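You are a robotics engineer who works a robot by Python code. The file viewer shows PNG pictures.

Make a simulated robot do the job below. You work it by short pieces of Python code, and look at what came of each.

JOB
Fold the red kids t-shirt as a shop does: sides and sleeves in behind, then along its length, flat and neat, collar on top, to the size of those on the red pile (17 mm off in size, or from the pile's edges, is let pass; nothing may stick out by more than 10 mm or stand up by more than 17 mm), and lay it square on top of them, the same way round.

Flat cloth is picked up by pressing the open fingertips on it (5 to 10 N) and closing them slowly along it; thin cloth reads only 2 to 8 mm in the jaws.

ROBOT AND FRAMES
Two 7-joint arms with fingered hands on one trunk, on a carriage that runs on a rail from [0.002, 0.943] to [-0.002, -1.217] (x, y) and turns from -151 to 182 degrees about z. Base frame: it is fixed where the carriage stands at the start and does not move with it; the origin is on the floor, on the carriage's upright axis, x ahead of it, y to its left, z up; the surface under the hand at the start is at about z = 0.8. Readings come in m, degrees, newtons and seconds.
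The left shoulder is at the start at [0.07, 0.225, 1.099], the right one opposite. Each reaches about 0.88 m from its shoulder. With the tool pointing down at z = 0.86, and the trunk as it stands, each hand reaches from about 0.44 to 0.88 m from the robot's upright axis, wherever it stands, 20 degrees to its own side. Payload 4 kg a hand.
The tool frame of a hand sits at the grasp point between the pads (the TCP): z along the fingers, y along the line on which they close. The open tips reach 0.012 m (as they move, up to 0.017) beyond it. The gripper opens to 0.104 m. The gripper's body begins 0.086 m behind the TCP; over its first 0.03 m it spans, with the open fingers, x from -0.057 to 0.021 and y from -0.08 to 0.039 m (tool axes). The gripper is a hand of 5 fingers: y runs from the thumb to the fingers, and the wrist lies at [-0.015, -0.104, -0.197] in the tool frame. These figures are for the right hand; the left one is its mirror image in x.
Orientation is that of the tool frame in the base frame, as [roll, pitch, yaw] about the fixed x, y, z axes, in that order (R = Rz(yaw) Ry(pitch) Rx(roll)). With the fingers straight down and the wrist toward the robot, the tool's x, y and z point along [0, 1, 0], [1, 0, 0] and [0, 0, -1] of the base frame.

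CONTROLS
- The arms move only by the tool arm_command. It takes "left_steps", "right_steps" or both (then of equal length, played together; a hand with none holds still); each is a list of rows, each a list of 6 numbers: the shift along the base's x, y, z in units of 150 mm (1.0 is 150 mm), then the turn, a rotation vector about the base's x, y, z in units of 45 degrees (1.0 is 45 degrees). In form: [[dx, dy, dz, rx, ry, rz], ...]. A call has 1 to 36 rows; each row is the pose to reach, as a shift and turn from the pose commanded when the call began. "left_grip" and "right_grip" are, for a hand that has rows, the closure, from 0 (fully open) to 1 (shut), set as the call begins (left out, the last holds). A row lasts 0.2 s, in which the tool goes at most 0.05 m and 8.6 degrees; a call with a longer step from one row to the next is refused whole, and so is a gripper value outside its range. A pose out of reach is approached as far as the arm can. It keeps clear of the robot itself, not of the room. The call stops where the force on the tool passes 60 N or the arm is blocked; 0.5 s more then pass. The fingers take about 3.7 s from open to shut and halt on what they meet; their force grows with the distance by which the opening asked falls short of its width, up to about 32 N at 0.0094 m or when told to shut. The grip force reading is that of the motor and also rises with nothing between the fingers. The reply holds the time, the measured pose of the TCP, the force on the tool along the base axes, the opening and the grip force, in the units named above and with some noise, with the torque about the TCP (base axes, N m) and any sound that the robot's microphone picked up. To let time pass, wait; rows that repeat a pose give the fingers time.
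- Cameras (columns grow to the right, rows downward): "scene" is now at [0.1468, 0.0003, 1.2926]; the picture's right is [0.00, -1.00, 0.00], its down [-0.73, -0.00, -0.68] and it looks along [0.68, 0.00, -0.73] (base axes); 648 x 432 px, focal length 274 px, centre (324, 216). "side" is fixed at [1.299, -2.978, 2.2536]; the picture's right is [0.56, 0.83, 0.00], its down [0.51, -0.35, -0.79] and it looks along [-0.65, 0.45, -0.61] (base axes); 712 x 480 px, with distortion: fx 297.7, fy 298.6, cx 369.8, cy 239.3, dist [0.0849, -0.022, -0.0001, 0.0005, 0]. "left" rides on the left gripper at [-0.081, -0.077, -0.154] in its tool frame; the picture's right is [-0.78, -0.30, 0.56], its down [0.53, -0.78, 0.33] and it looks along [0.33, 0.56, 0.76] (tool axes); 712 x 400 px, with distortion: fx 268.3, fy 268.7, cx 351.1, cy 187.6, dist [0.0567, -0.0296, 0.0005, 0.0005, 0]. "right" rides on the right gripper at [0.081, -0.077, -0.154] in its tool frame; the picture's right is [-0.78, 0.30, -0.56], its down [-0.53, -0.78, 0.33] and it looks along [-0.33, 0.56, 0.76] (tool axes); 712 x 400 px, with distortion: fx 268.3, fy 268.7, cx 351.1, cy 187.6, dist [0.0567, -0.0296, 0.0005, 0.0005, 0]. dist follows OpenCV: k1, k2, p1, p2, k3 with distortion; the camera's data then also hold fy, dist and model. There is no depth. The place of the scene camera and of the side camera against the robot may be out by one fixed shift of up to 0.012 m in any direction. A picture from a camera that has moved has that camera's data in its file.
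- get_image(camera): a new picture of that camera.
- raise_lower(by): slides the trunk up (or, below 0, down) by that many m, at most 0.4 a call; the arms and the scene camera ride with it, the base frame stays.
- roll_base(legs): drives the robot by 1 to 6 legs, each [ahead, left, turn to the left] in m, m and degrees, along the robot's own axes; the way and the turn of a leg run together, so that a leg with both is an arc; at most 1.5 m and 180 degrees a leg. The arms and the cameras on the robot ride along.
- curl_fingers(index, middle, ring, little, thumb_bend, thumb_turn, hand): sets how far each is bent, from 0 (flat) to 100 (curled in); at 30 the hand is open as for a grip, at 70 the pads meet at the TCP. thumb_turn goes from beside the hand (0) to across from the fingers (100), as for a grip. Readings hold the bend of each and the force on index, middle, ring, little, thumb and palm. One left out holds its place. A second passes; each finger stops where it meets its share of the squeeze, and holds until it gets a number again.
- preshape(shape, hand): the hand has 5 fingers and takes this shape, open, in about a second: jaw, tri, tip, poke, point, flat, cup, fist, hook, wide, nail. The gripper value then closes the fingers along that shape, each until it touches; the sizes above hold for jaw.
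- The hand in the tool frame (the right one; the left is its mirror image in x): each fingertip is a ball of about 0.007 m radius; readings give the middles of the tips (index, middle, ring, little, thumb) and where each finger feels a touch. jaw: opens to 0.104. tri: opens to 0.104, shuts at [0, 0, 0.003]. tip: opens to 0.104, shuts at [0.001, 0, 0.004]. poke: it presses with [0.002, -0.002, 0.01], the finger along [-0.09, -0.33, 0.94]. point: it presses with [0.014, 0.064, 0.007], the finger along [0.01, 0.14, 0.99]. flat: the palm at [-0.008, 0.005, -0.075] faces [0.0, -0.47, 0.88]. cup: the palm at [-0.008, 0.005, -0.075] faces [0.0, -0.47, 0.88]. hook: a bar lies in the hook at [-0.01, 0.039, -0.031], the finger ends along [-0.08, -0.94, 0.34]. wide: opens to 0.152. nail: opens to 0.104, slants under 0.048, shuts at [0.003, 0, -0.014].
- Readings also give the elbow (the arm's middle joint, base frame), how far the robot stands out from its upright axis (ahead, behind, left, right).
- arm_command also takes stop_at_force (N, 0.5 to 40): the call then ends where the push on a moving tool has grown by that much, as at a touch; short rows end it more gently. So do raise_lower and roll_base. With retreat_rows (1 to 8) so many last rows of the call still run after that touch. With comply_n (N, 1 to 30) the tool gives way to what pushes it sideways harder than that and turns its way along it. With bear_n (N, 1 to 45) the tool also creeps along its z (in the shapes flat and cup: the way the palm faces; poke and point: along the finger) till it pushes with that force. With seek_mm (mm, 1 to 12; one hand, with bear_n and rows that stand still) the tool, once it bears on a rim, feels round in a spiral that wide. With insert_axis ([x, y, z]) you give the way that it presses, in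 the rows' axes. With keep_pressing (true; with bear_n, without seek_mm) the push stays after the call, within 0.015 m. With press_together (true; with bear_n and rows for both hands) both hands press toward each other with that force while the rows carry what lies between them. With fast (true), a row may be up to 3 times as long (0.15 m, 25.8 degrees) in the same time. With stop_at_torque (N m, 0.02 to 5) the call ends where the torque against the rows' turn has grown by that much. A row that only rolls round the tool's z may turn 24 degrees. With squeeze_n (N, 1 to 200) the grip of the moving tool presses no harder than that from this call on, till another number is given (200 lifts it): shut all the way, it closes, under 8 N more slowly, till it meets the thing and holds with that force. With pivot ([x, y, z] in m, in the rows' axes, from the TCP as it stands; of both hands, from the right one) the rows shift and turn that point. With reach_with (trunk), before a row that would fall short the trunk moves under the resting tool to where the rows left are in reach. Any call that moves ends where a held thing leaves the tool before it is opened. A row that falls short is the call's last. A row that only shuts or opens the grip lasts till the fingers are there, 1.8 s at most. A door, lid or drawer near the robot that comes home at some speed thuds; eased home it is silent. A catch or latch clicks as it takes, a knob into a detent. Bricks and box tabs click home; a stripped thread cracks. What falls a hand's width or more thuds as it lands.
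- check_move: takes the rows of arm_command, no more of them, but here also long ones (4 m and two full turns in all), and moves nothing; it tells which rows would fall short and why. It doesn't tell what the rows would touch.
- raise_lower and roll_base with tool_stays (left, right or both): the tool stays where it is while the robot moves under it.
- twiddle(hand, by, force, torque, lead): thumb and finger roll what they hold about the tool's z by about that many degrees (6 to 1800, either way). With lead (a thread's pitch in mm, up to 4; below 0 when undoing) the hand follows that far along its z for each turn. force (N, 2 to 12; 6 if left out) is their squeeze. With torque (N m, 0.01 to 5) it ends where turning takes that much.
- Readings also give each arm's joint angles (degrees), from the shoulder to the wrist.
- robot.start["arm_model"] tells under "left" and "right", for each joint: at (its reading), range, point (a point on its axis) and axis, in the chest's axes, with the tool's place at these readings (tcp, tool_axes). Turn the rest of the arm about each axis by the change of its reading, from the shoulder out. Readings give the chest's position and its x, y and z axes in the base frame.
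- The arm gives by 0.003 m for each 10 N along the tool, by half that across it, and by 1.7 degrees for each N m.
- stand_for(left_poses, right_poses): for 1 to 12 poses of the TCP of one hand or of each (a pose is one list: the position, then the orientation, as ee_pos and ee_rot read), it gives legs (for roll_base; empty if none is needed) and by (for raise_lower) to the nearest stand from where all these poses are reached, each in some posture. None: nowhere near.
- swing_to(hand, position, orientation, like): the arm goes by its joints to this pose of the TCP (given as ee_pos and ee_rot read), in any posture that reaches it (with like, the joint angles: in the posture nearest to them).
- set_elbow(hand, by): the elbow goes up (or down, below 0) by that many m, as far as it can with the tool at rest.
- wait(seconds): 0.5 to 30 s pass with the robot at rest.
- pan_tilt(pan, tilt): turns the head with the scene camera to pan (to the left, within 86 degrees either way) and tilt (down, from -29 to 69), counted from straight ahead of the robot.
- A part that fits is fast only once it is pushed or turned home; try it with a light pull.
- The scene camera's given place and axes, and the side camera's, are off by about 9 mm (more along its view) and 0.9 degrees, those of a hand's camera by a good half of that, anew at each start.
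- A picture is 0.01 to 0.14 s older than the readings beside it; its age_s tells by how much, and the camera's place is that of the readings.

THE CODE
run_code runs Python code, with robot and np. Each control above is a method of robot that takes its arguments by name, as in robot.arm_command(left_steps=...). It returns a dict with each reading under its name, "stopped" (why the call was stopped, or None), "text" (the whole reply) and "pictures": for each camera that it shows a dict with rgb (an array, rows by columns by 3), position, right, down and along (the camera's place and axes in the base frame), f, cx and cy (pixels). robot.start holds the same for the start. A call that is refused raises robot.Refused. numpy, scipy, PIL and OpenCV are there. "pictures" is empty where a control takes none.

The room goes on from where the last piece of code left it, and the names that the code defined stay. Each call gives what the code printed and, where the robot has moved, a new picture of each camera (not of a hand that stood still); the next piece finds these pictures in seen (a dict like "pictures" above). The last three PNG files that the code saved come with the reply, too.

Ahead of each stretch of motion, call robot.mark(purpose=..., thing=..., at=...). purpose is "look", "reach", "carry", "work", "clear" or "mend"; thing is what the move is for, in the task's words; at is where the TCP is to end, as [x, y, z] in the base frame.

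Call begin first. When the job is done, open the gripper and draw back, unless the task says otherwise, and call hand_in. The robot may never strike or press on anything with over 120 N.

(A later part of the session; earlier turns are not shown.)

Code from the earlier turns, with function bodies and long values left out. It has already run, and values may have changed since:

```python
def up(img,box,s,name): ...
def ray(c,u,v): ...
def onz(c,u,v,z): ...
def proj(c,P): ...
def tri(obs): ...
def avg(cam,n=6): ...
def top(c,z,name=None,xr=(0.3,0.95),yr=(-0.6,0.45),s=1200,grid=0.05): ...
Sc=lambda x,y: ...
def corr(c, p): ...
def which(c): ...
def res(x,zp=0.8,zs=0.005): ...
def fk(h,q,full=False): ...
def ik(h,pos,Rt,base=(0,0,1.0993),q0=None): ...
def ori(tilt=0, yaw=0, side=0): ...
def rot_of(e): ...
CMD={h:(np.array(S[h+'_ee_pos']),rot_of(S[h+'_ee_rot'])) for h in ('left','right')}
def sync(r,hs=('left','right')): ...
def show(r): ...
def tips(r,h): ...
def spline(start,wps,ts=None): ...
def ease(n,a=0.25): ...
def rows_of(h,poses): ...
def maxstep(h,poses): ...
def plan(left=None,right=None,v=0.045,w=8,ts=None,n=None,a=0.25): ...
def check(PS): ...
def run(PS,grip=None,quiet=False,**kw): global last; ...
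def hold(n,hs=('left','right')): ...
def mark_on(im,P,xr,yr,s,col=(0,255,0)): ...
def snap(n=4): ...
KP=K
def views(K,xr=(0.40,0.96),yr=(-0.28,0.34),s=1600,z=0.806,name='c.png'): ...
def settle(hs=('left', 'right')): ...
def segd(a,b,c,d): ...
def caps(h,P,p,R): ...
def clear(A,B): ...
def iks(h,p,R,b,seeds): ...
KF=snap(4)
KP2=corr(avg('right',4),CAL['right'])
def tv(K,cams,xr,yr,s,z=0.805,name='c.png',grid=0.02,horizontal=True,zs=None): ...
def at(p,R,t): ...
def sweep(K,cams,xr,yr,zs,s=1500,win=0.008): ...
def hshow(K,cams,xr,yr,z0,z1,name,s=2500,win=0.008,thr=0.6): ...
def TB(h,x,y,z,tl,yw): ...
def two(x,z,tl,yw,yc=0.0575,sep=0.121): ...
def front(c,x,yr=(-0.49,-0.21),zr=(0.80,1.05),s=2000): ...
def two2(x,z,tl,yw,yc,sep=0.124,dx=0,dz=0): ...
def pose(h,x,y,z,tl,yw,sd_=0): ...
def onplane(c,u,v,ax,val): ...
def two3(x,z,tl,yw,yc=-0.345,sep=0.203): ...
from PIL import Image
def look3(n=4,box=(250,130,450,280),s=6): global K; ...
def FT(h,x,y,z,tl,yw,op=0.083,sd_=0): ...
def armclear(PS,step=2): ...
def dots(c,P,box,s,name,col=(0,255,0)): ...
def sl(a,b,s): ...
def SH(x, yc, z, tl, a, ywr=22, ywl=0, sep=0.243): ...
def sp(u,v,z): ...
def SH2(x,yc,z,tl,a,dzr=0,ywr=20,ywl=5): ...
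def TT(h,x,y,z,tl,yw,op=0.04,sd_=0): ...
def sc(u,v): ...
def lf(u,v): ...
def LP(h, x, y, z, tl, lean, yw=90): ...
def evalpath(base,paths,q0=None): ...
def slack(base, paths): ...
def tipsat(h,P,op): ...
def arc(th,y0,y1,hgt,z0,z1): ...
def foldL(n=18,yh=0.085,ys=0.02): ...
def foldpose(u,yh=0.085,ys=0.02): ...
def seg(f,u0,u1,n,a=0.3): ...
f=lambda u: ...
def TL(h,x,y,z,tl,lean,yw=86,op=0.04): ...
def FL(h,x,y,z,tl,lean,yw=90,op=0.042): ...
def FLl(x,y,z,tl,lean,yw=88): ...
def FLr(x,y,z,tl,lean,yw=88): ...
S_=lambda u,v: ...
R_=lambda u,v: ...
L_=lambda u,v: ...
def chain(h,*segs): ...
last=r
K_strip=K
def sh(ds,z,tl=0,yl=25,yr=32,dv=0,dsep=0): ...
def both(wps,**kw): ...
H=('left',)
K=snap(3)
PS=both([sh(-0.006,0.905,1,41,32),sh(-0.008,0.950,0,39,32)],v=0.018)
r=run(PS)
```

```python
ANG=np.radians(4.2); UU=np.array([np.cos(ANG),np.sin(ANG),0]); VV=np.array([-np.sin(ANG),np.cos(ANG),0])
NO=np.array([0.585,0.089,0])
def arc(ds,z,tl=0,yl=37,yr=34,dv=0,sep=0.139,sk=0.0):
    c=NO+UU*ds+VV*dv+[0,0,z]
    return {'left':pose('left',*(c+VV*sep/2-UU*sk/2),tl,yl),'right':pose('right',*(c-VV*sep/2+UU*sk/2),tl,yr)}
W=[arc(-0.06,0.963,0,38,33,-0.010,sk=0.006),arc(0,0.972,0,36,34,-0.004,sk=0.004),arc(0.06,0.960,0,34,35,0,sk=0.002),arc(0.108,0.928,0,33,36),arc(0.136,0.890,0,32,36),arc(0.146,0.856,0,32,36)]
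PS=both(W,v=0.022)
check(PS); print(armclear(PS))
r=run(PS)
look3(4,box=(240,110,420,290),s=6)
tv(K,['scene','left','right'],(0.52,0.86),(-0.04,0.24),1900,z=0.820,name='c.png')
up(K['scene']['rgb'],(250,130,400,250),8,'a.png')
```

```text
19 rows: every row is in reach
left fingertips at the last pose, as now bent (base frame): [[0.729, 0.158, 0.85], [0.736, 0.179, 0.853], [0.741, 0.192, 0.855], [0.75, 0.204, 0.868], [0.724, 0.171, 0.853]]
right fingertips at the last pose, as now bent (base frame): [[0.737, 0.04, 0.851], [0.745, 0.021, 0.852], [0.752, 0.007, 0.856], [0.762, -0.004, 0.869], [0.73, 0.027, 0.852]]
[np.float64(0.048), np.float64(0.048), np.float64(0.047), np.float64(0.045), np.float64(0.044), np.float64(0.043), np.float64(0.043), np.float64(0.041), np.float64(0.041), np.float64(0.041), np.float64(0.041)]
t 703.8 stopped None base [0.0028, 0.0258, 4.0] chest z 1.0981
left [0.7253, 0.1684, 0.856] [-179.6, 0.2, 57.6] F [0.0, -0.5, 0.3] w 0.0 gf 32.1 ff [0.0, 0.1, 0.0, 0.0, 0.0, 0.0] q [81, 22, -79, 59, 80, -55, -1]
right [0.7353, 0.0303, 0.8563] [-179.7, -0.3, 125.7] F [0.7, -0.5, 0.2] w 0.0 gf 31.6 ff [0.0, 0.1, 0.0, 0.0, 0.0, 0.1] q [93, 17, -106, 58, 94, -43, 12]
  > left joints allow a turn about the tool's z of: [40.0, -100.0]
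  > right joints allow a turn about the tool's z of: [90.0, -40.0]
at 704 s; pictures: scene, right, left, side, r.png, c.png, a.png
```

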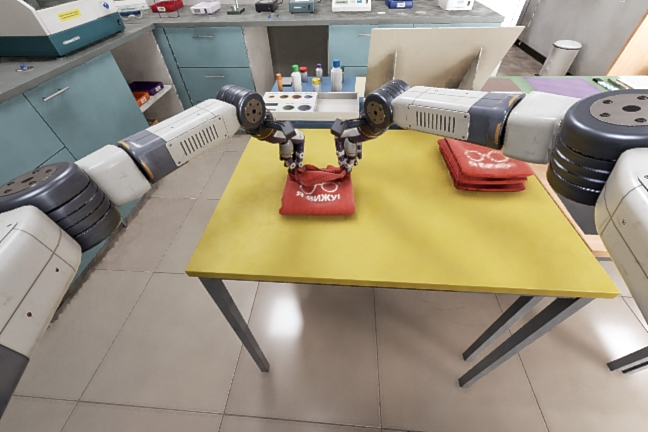

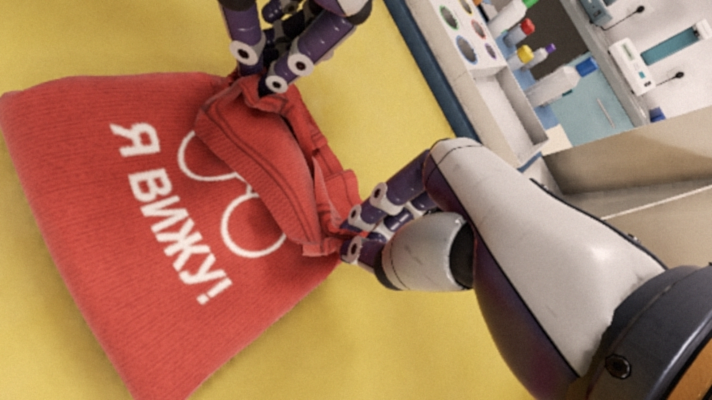

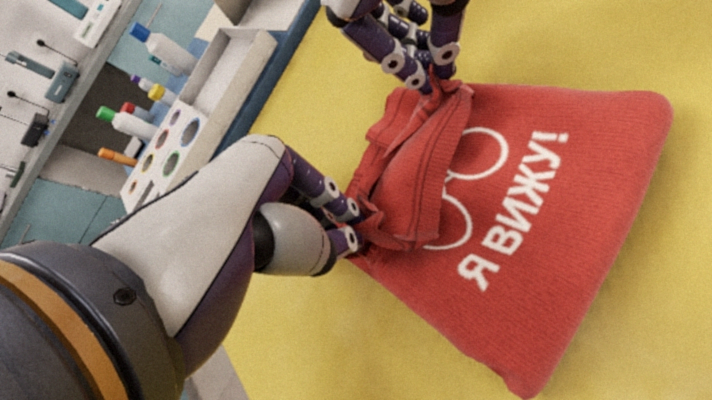

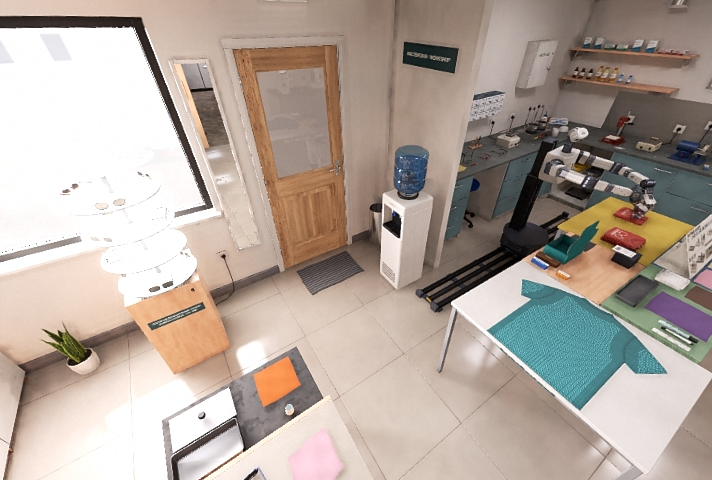

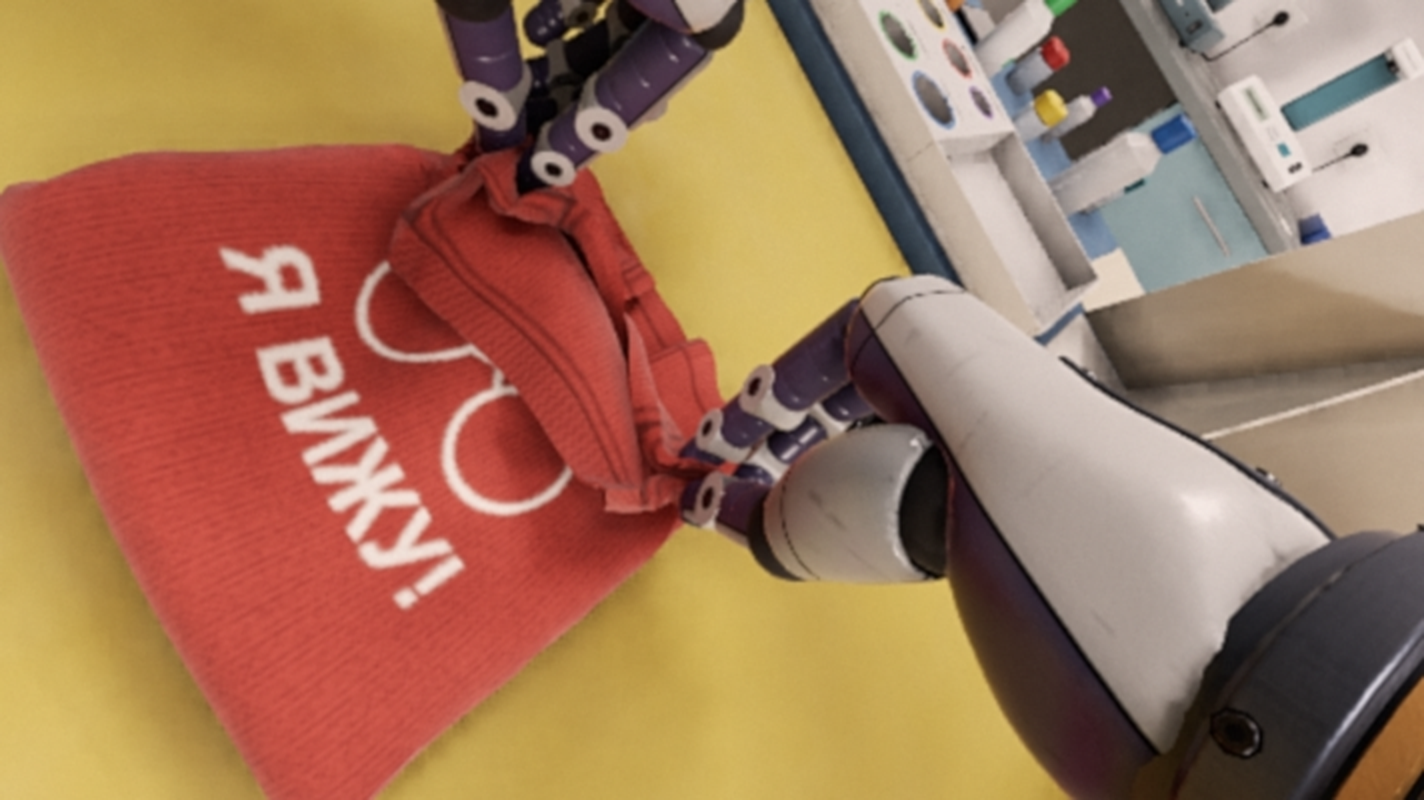

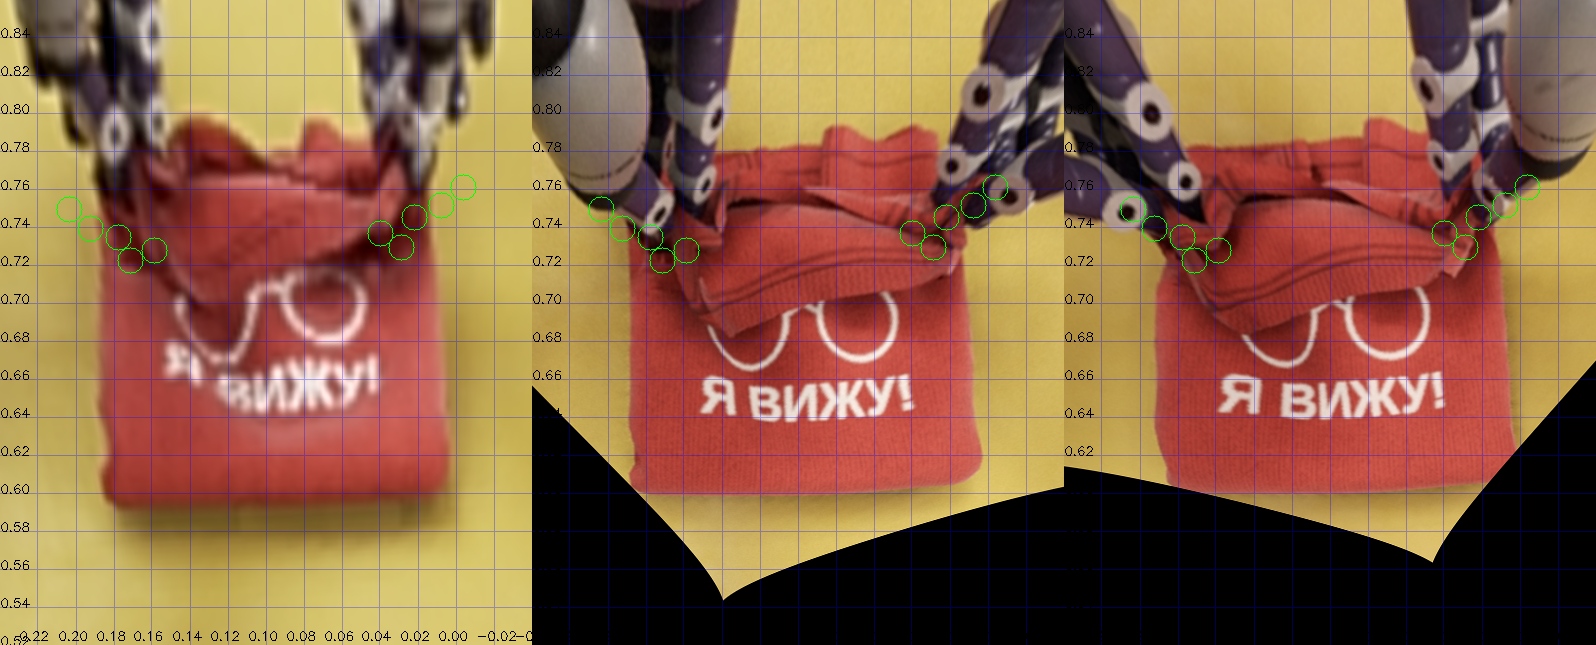

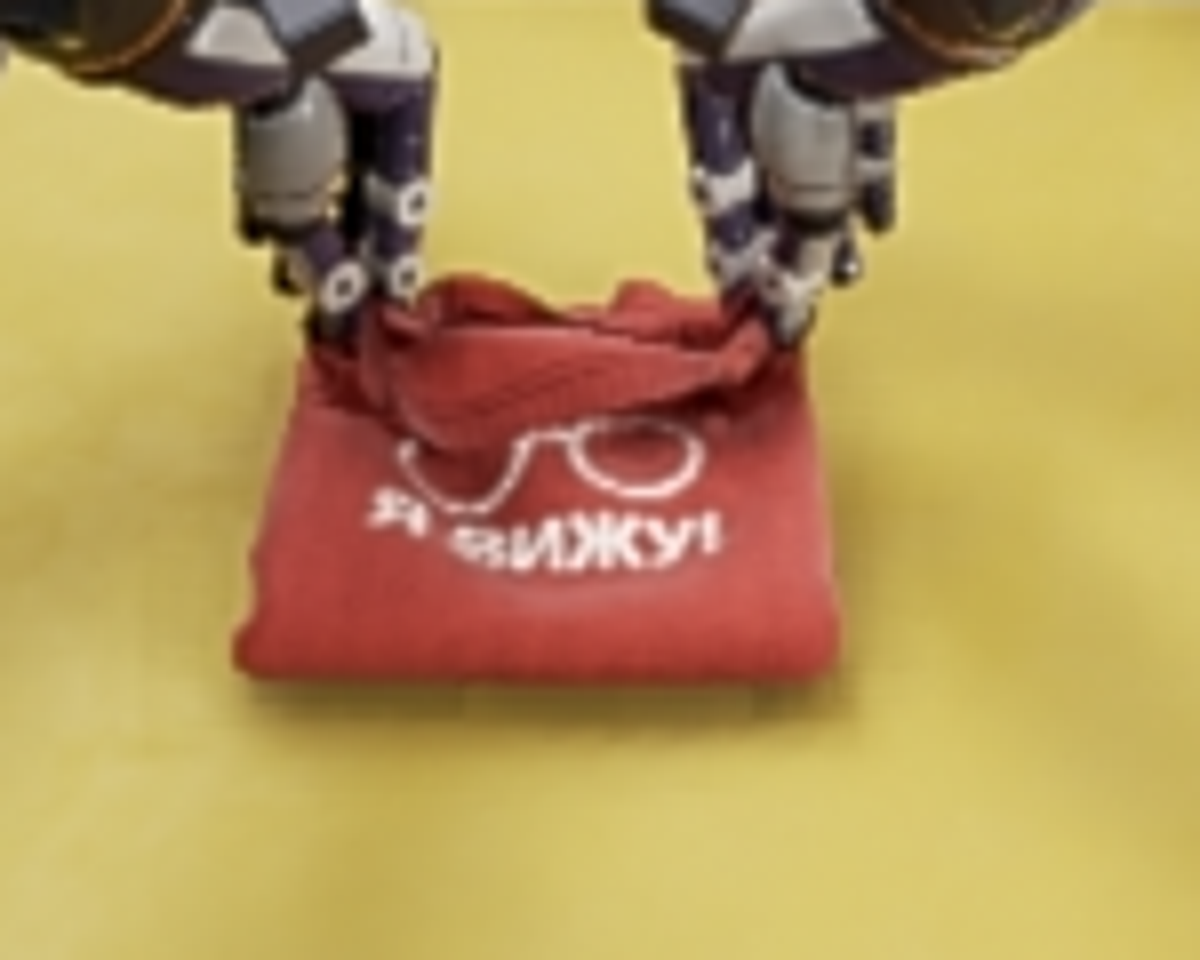

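```python
Z,Q=hshow(K,['right','left'],(0.56,0.82),(-0.02,0.21),0.80,0.86,'c.png',s=3000,win=0.008,thr=0.6)
tv(K,['scene','left','right'],(0.56,0.82),(-0.02,0.21),2300,z=0.826,name='a.png',grid=0.01)
K_arc=K
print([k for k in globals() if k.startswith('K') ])
```

```text
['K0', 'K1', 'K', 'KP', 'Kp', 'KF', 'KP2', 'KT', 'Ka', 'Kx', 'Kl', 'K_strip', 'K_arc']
at 704 s; pictures: c.png, a.png
```

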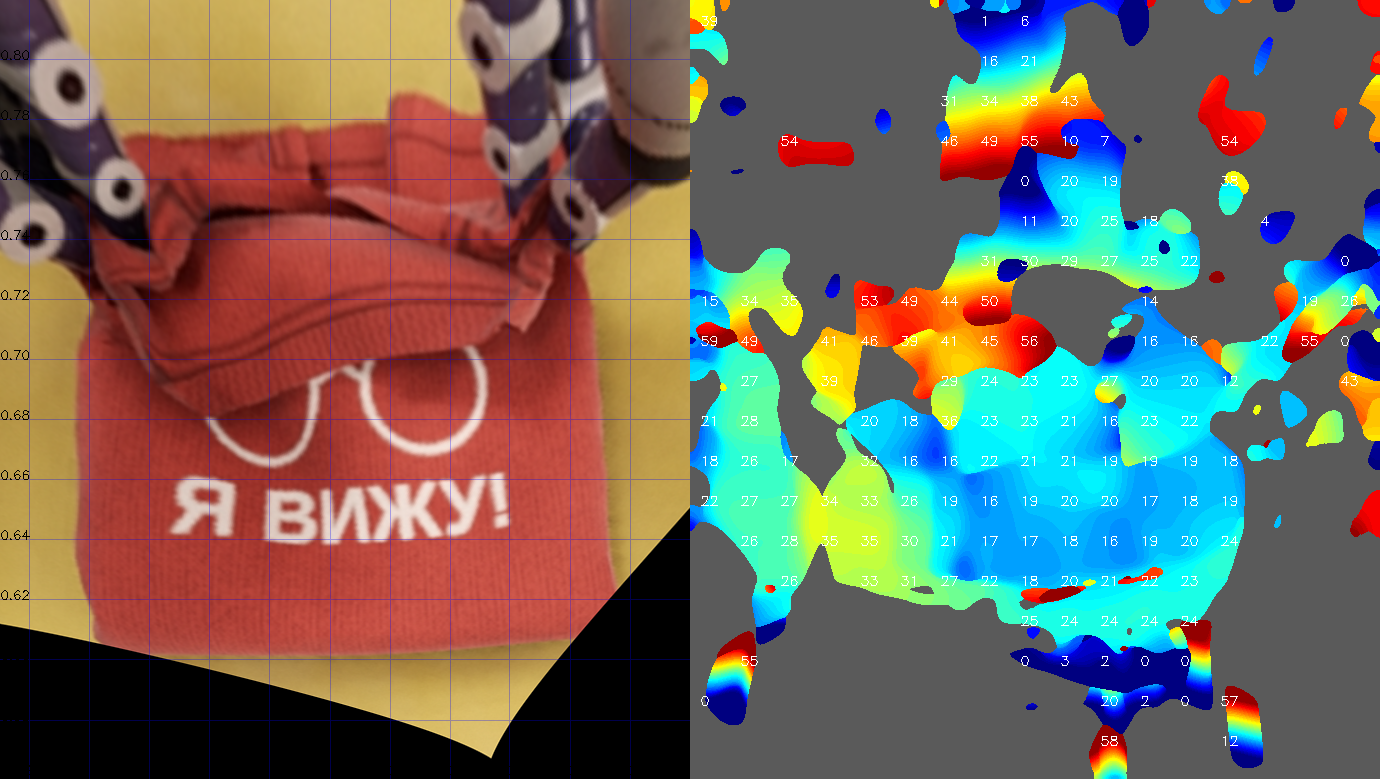

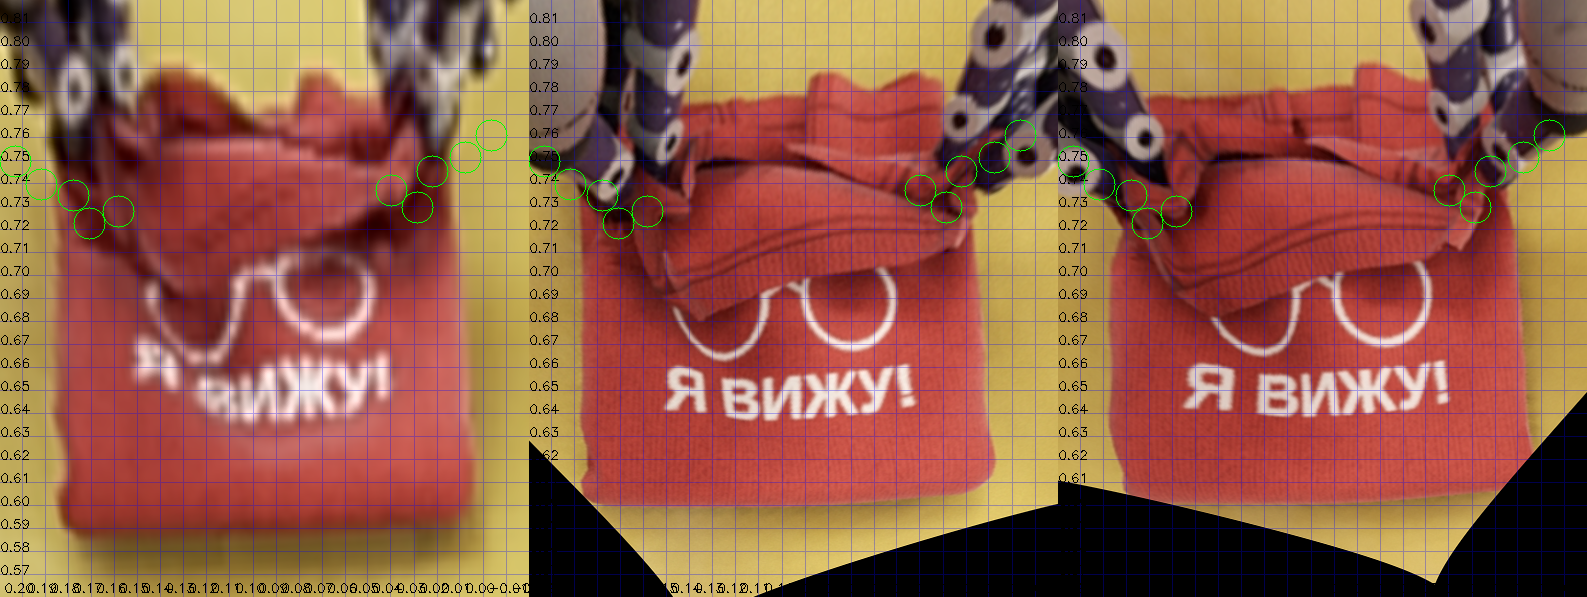

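```python
W=[arc(0.158,0.848,1,32,36,0.001),arc(0.170,0.838,4,30,36,0.002)]
PS=both(W,v=0.008)
check(PS); print(armclear(PS))
r=run(PS)
look3(4,box=(250,130,400,250),s=8)
tv(K,['scene','left','right'],(0.56,0.85),(-0.02,0.21),2300,z=0.822,name='c.png',grid=0.02)
up(K['scene']['rgb'],(250,130,400,250),8,'a.png')
```

```text
6 rows: every row is in reach
left fingertips at the last pose, as now bent (base frame): [[0.753, 0.162, 0.833], [0.759, 0.182, 0.835], [0.764, 0.196, 0.837], [0.772, 0.209, 0.85], [0.748, 0.175, 0.835]]
right fingertips at the last pose, as now bent (base frame): [[0.761, 0.044, 0.834], [0.769, 0.025, 0.835], [0.775, 0.011, 0.838], [0.785, -0.001, 0.851], [0.754, 0.031, 0.834]]
[np.float64(0.041), np.float64(0.045), np.float64(0.048), np.float64(0.049)]
t 705.4 stopped None base [0.0028, 0.0258, 4.0] chest z 1.0982
left [0.7495, 0.1718, 0.838] [176.4, -0.1, 59.8] F [-0.2, -0.4, 0.5] w 0.0 gf 32.0 ff [0.0, 0.0, 0.0, 0.1, 0.1, 0.0] q [79, 21, -80, 54, 79, -48, -2]
right [0.7593, 0.034, 0.8384] [176.3, 0.1, 125.8] F [0.6, -0.6, 0.9] w 0.0 gf 32.3 ff [0.0, 0.0, 0.1, 0.1, 0.0, 0.1] q [90, 15, -105, 53, 93, -38, 8]
  > left joints allow a turn about the tool's z of: [30.0, -100.0]
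  > right joints allow a turn about the tool's z of: [80.0, -30.0]
at 705 s; pictures: scene, right, left, side, r.png, c.png, a.png
```

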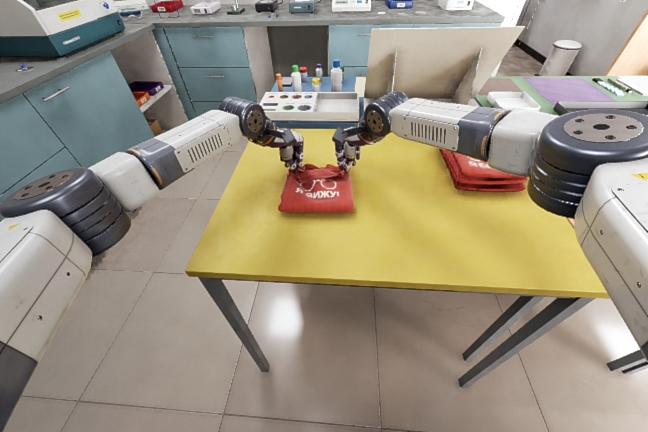

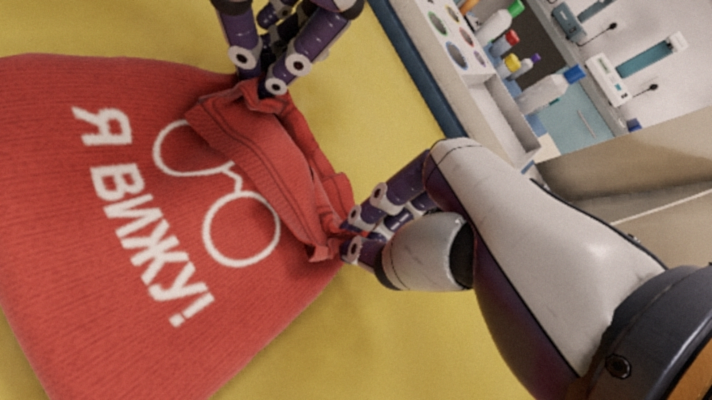

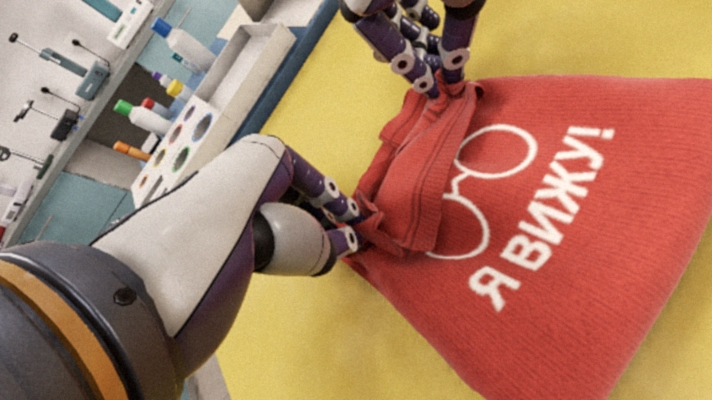

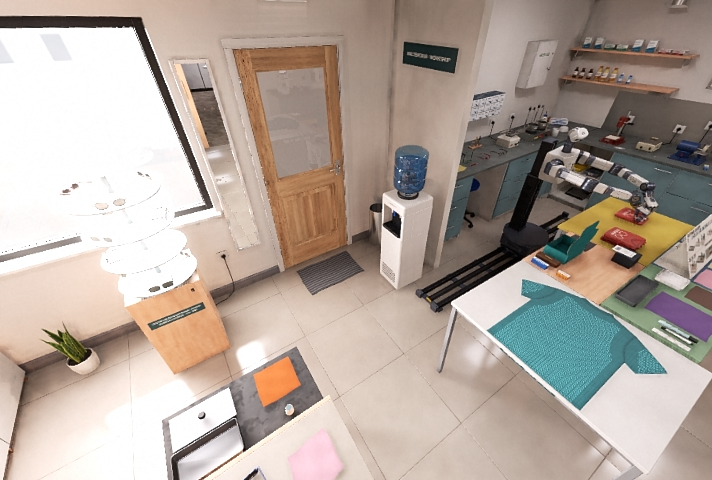

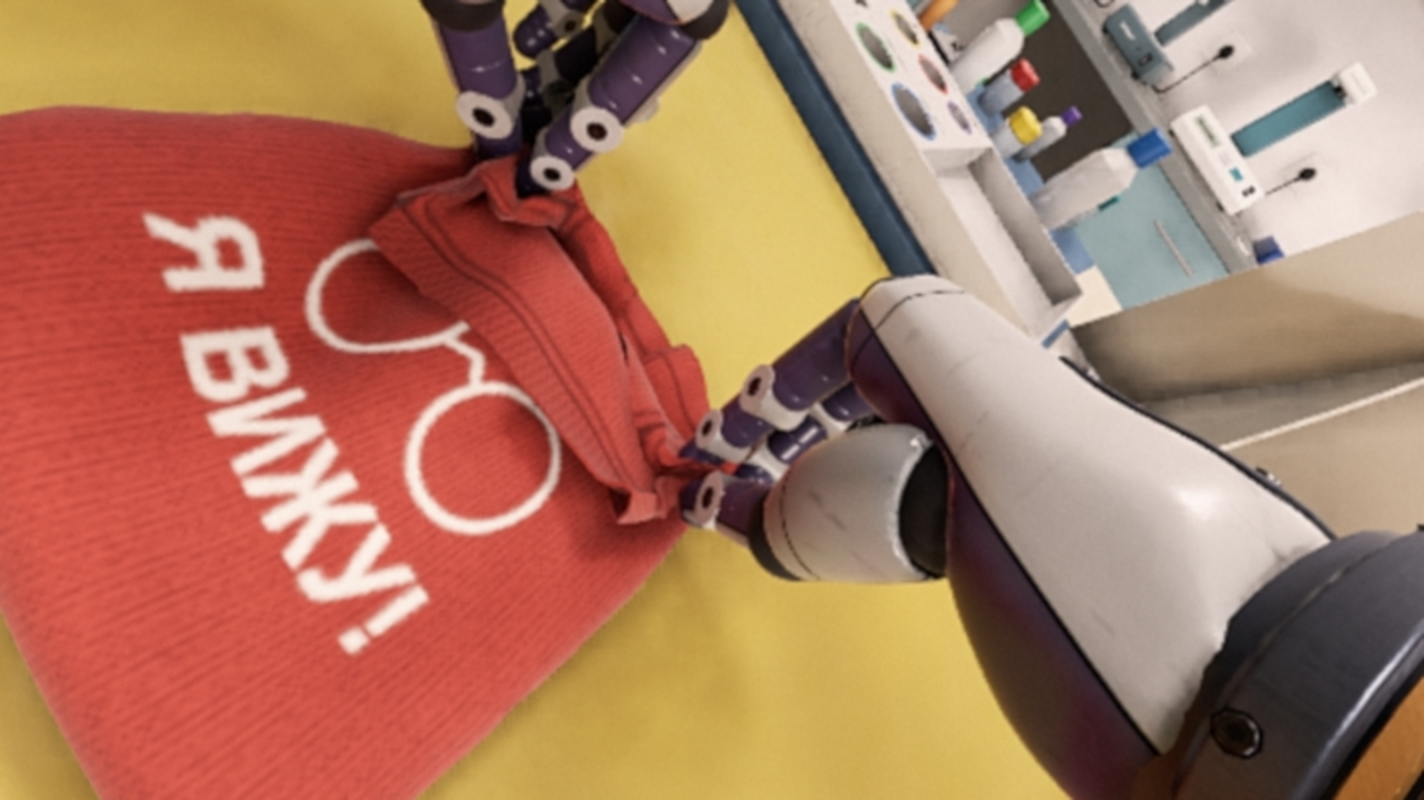

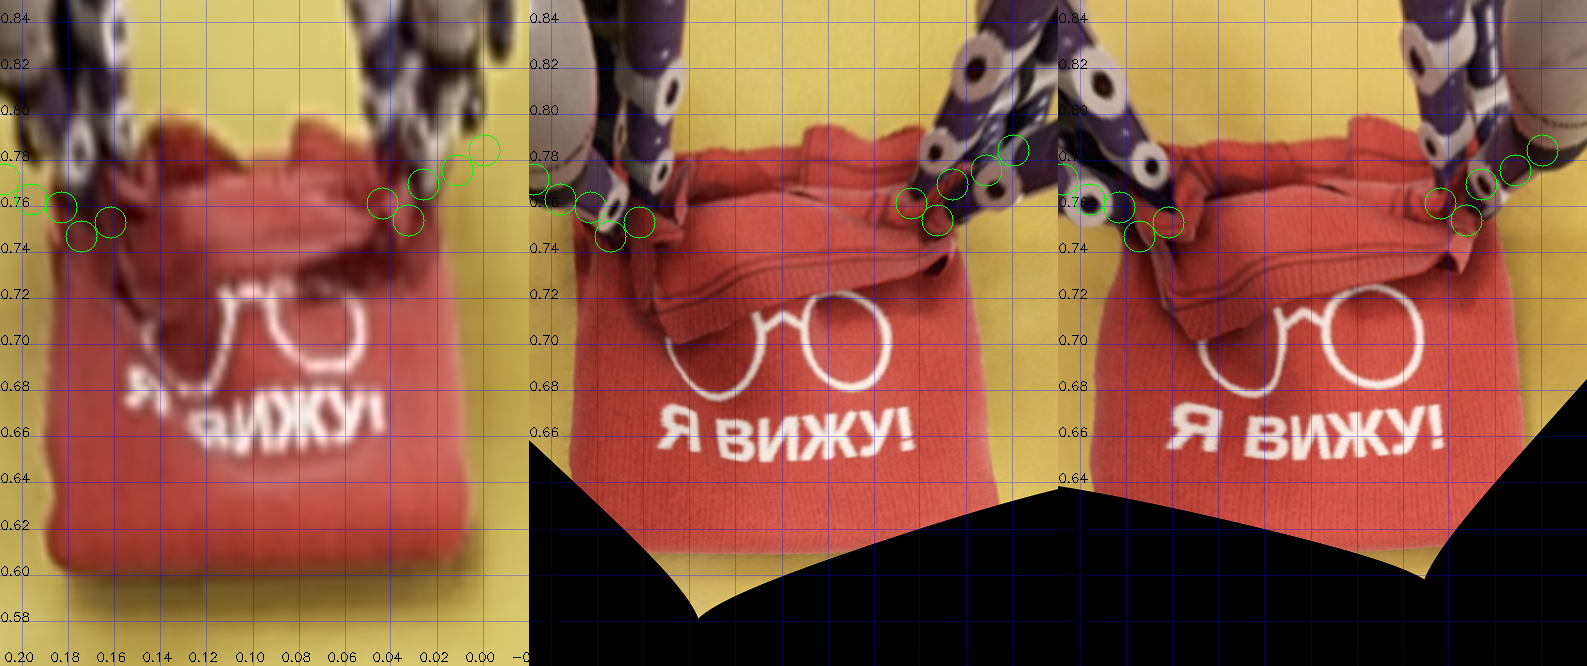

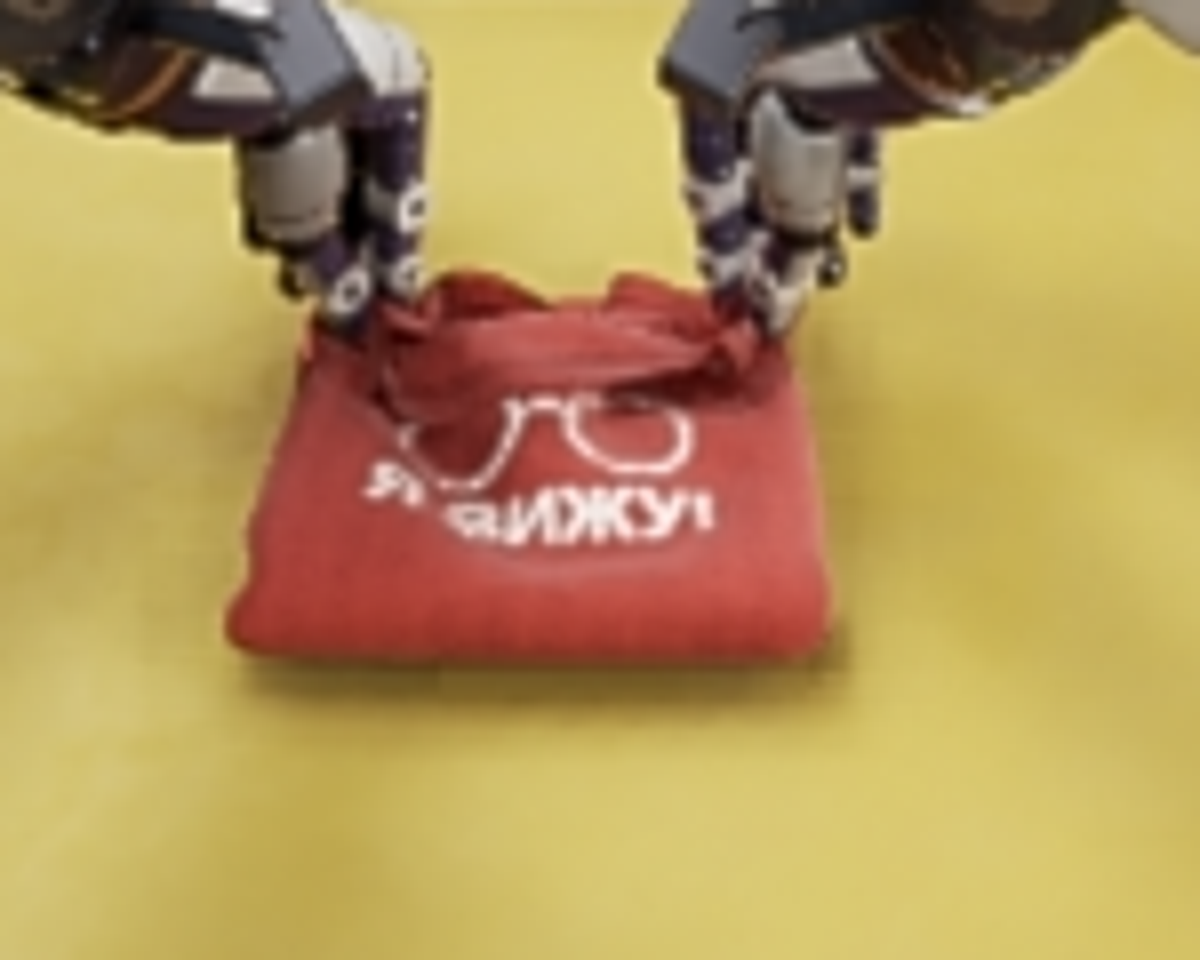

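```python
show(last)
for n in ['KP','Kp','KP2','KF','KT','Ka','Kx','K0','K1']:
    k=globals()[n]
    try: print(n,{c:np.round(k[c]['position'],3).tolist() for c in k})
    except Exception as e: print(n,type(k),e)
```

```text
t 705.4 stopped None base [0.0028, 0.0258, 4.0] chest z 1.0982
left [0.7495, 0.1718, 0.838] [176.4, -0.1, 59.8] F [-0.2, -0.4, 0.5] w 0.0 gf 32.0 ff [0.0, 0.0, 0.0, 0.1, 0.1, 0.0] q [79, 21, -80, 54, 79, -48, -2]
right [0.7593, 0.034, 0.8384] [176.3, 0.1, 125.8] F [0.6, -0.6, 0.9] w 0.0 gf 32.3 ff [0.0, 0.0, 0.1, 0.1, 0.0, 0.1] q [90, 15, -105, 53, 93, -38, 8]
  > left joints allow a turn about the tool's z of: [30.0, -100.0]
  > right joints allow a turn about the tool's z of: [80.0, -30.0]
KP {'scene': [0.147, -0.001, 1.288], 'left': [0.489, 0.095, 1.178], 'right': [0.495, -0.015, 1.174]}
Kp {'scene': [0.145, -0.002, 1.289], 'left': [0.48, 0.17, 0.971], 'right': [0.508, -0.136, 0.966]}
KP2 <class 'dict'> only integers, slices (`:`), ellipsis (`...`), numpy.newaxis (`None`) and integer or boolean arrays are valid indices
KF {'scene': [0.147, -0.001, 1.287], 'left': [0.445, 0.317, 1.028], 'right': [0.685, -0.089, 1.063]}
KT {'scene': [0.13, 0.068, 1.287], 'left': [0.444, 0.319, 1.028], 'right': [0.681, 0.09, 1.088]}
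Ka {'scene': [0.13, 0.068, 1.287], 'left': [0.417, 0.09, 0.957], 'right': [0.705, 0.021, 0.937]}
Kx {'scene': [0.13, -0.083, 1.285], 'left': [0.422, 0.01, 1.056], 'right': [0.709, -0.165, 0.936]}
K0 {'scene': [0.147, 0.035, 1.284], 'left': [0.463, 0.129, 0.98], 'right': [0.46, -0.034, 0.953]}
K1 {'scene': [0.147, -0.001, 1.287], 'left': [0.463, 0.094, 0.99], 'right': [0.467, -0.015, 0.986]}
at 705 s; pictures: none, as the robot has not moved
```

```python
print(KP2.keys(), np.round(KP2['position'],3) if 'position' in KP2 else '')
ims=[]
for c in [KP2,KP['scene'],KP['right'],KF['right'],K_strip['scene']]:
    ims.append(top(c,0.857,xr=(0.68,0.97),yr=(-0.46,-0.22),s=2000,grid=0.02))
Image.fromarray(np.vstack([np.hstack(ims[:3]),np.hstack(ims[3:]+[np.zeros_like(ims[0])])])).save('a.png')
```

```text
dict_keys(['position', 'right', 'down', 'along', 'f', 'cx', 'cy', 'fy', 'dist', 'model', 'age_s', 'rgb']) [ 0.643 -0.241  1.088]
at 705 s; pictures: a.png
```

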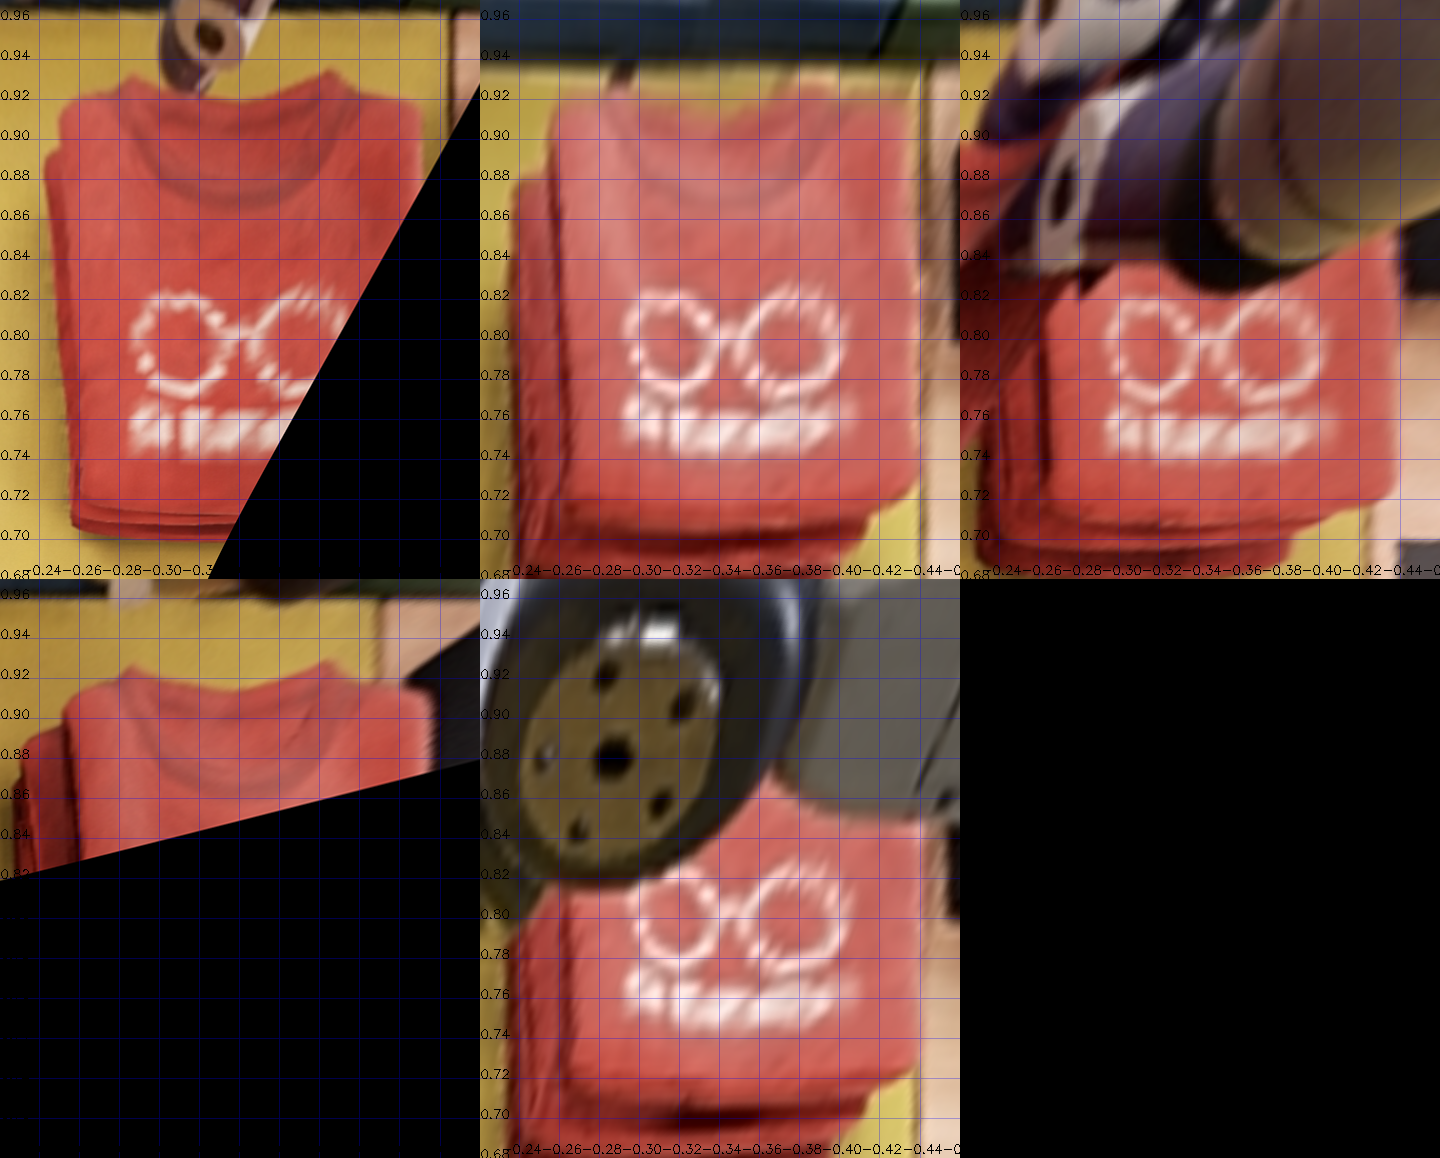

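```python
W=[arc(0.142,0.872,2,31,36,0.001),arc(0.100,0.918,0,33,36,0),arc(0.050,0.944,0,34,35,0)]
PS=both(W,v=0.022)
robot.mark(purpose='mend',thing='length fold of the red t-shirt: roll the fold back a little',at=list(W[-1]['left'][0]))
r=run(PS)
K=snap(3)
tv(K,['scene','left','right'],(0.52,0.85),(-0.02,0.21),2000,z=0.815,name='c.png',grid=0.02)
up(K['scene']['rgb'],(250,130,400,250),8,'a.png')
```

```text
t 707.9 stopped None base [0.0028, 0.0258, 4.0] chest z 1.1009
left [0.6299, 0.1618, 0.9435] [-179.9, 0.3, 55.9] F [0.2, -0.3, -0.1] w 0.0 gf 32.0 ff [0.1, 0.1, 0.1, 0.1, 0.0, 0.1] q [88, 36, -80, 89, 78, -63, 16]
right [0.6401, 0.0229, 0.9439] [-179.7, -0.4, 124.6] F [1.0, -0.5, 0.0] w 0.0 gf 31.8 ff [0.0, 0.1, 0.0, 0.0, 0.0, 0.0] q [108, 28, -109, 88, 86, -48, 35]
  > left joints allow a turn about the tool's z of: [100.0, -150.0]
  > right joints allow a turn about the tool's z of: [140.0, -100.0]
at 708 s; pictures: scene, right, left, side, c.png, a.png
```

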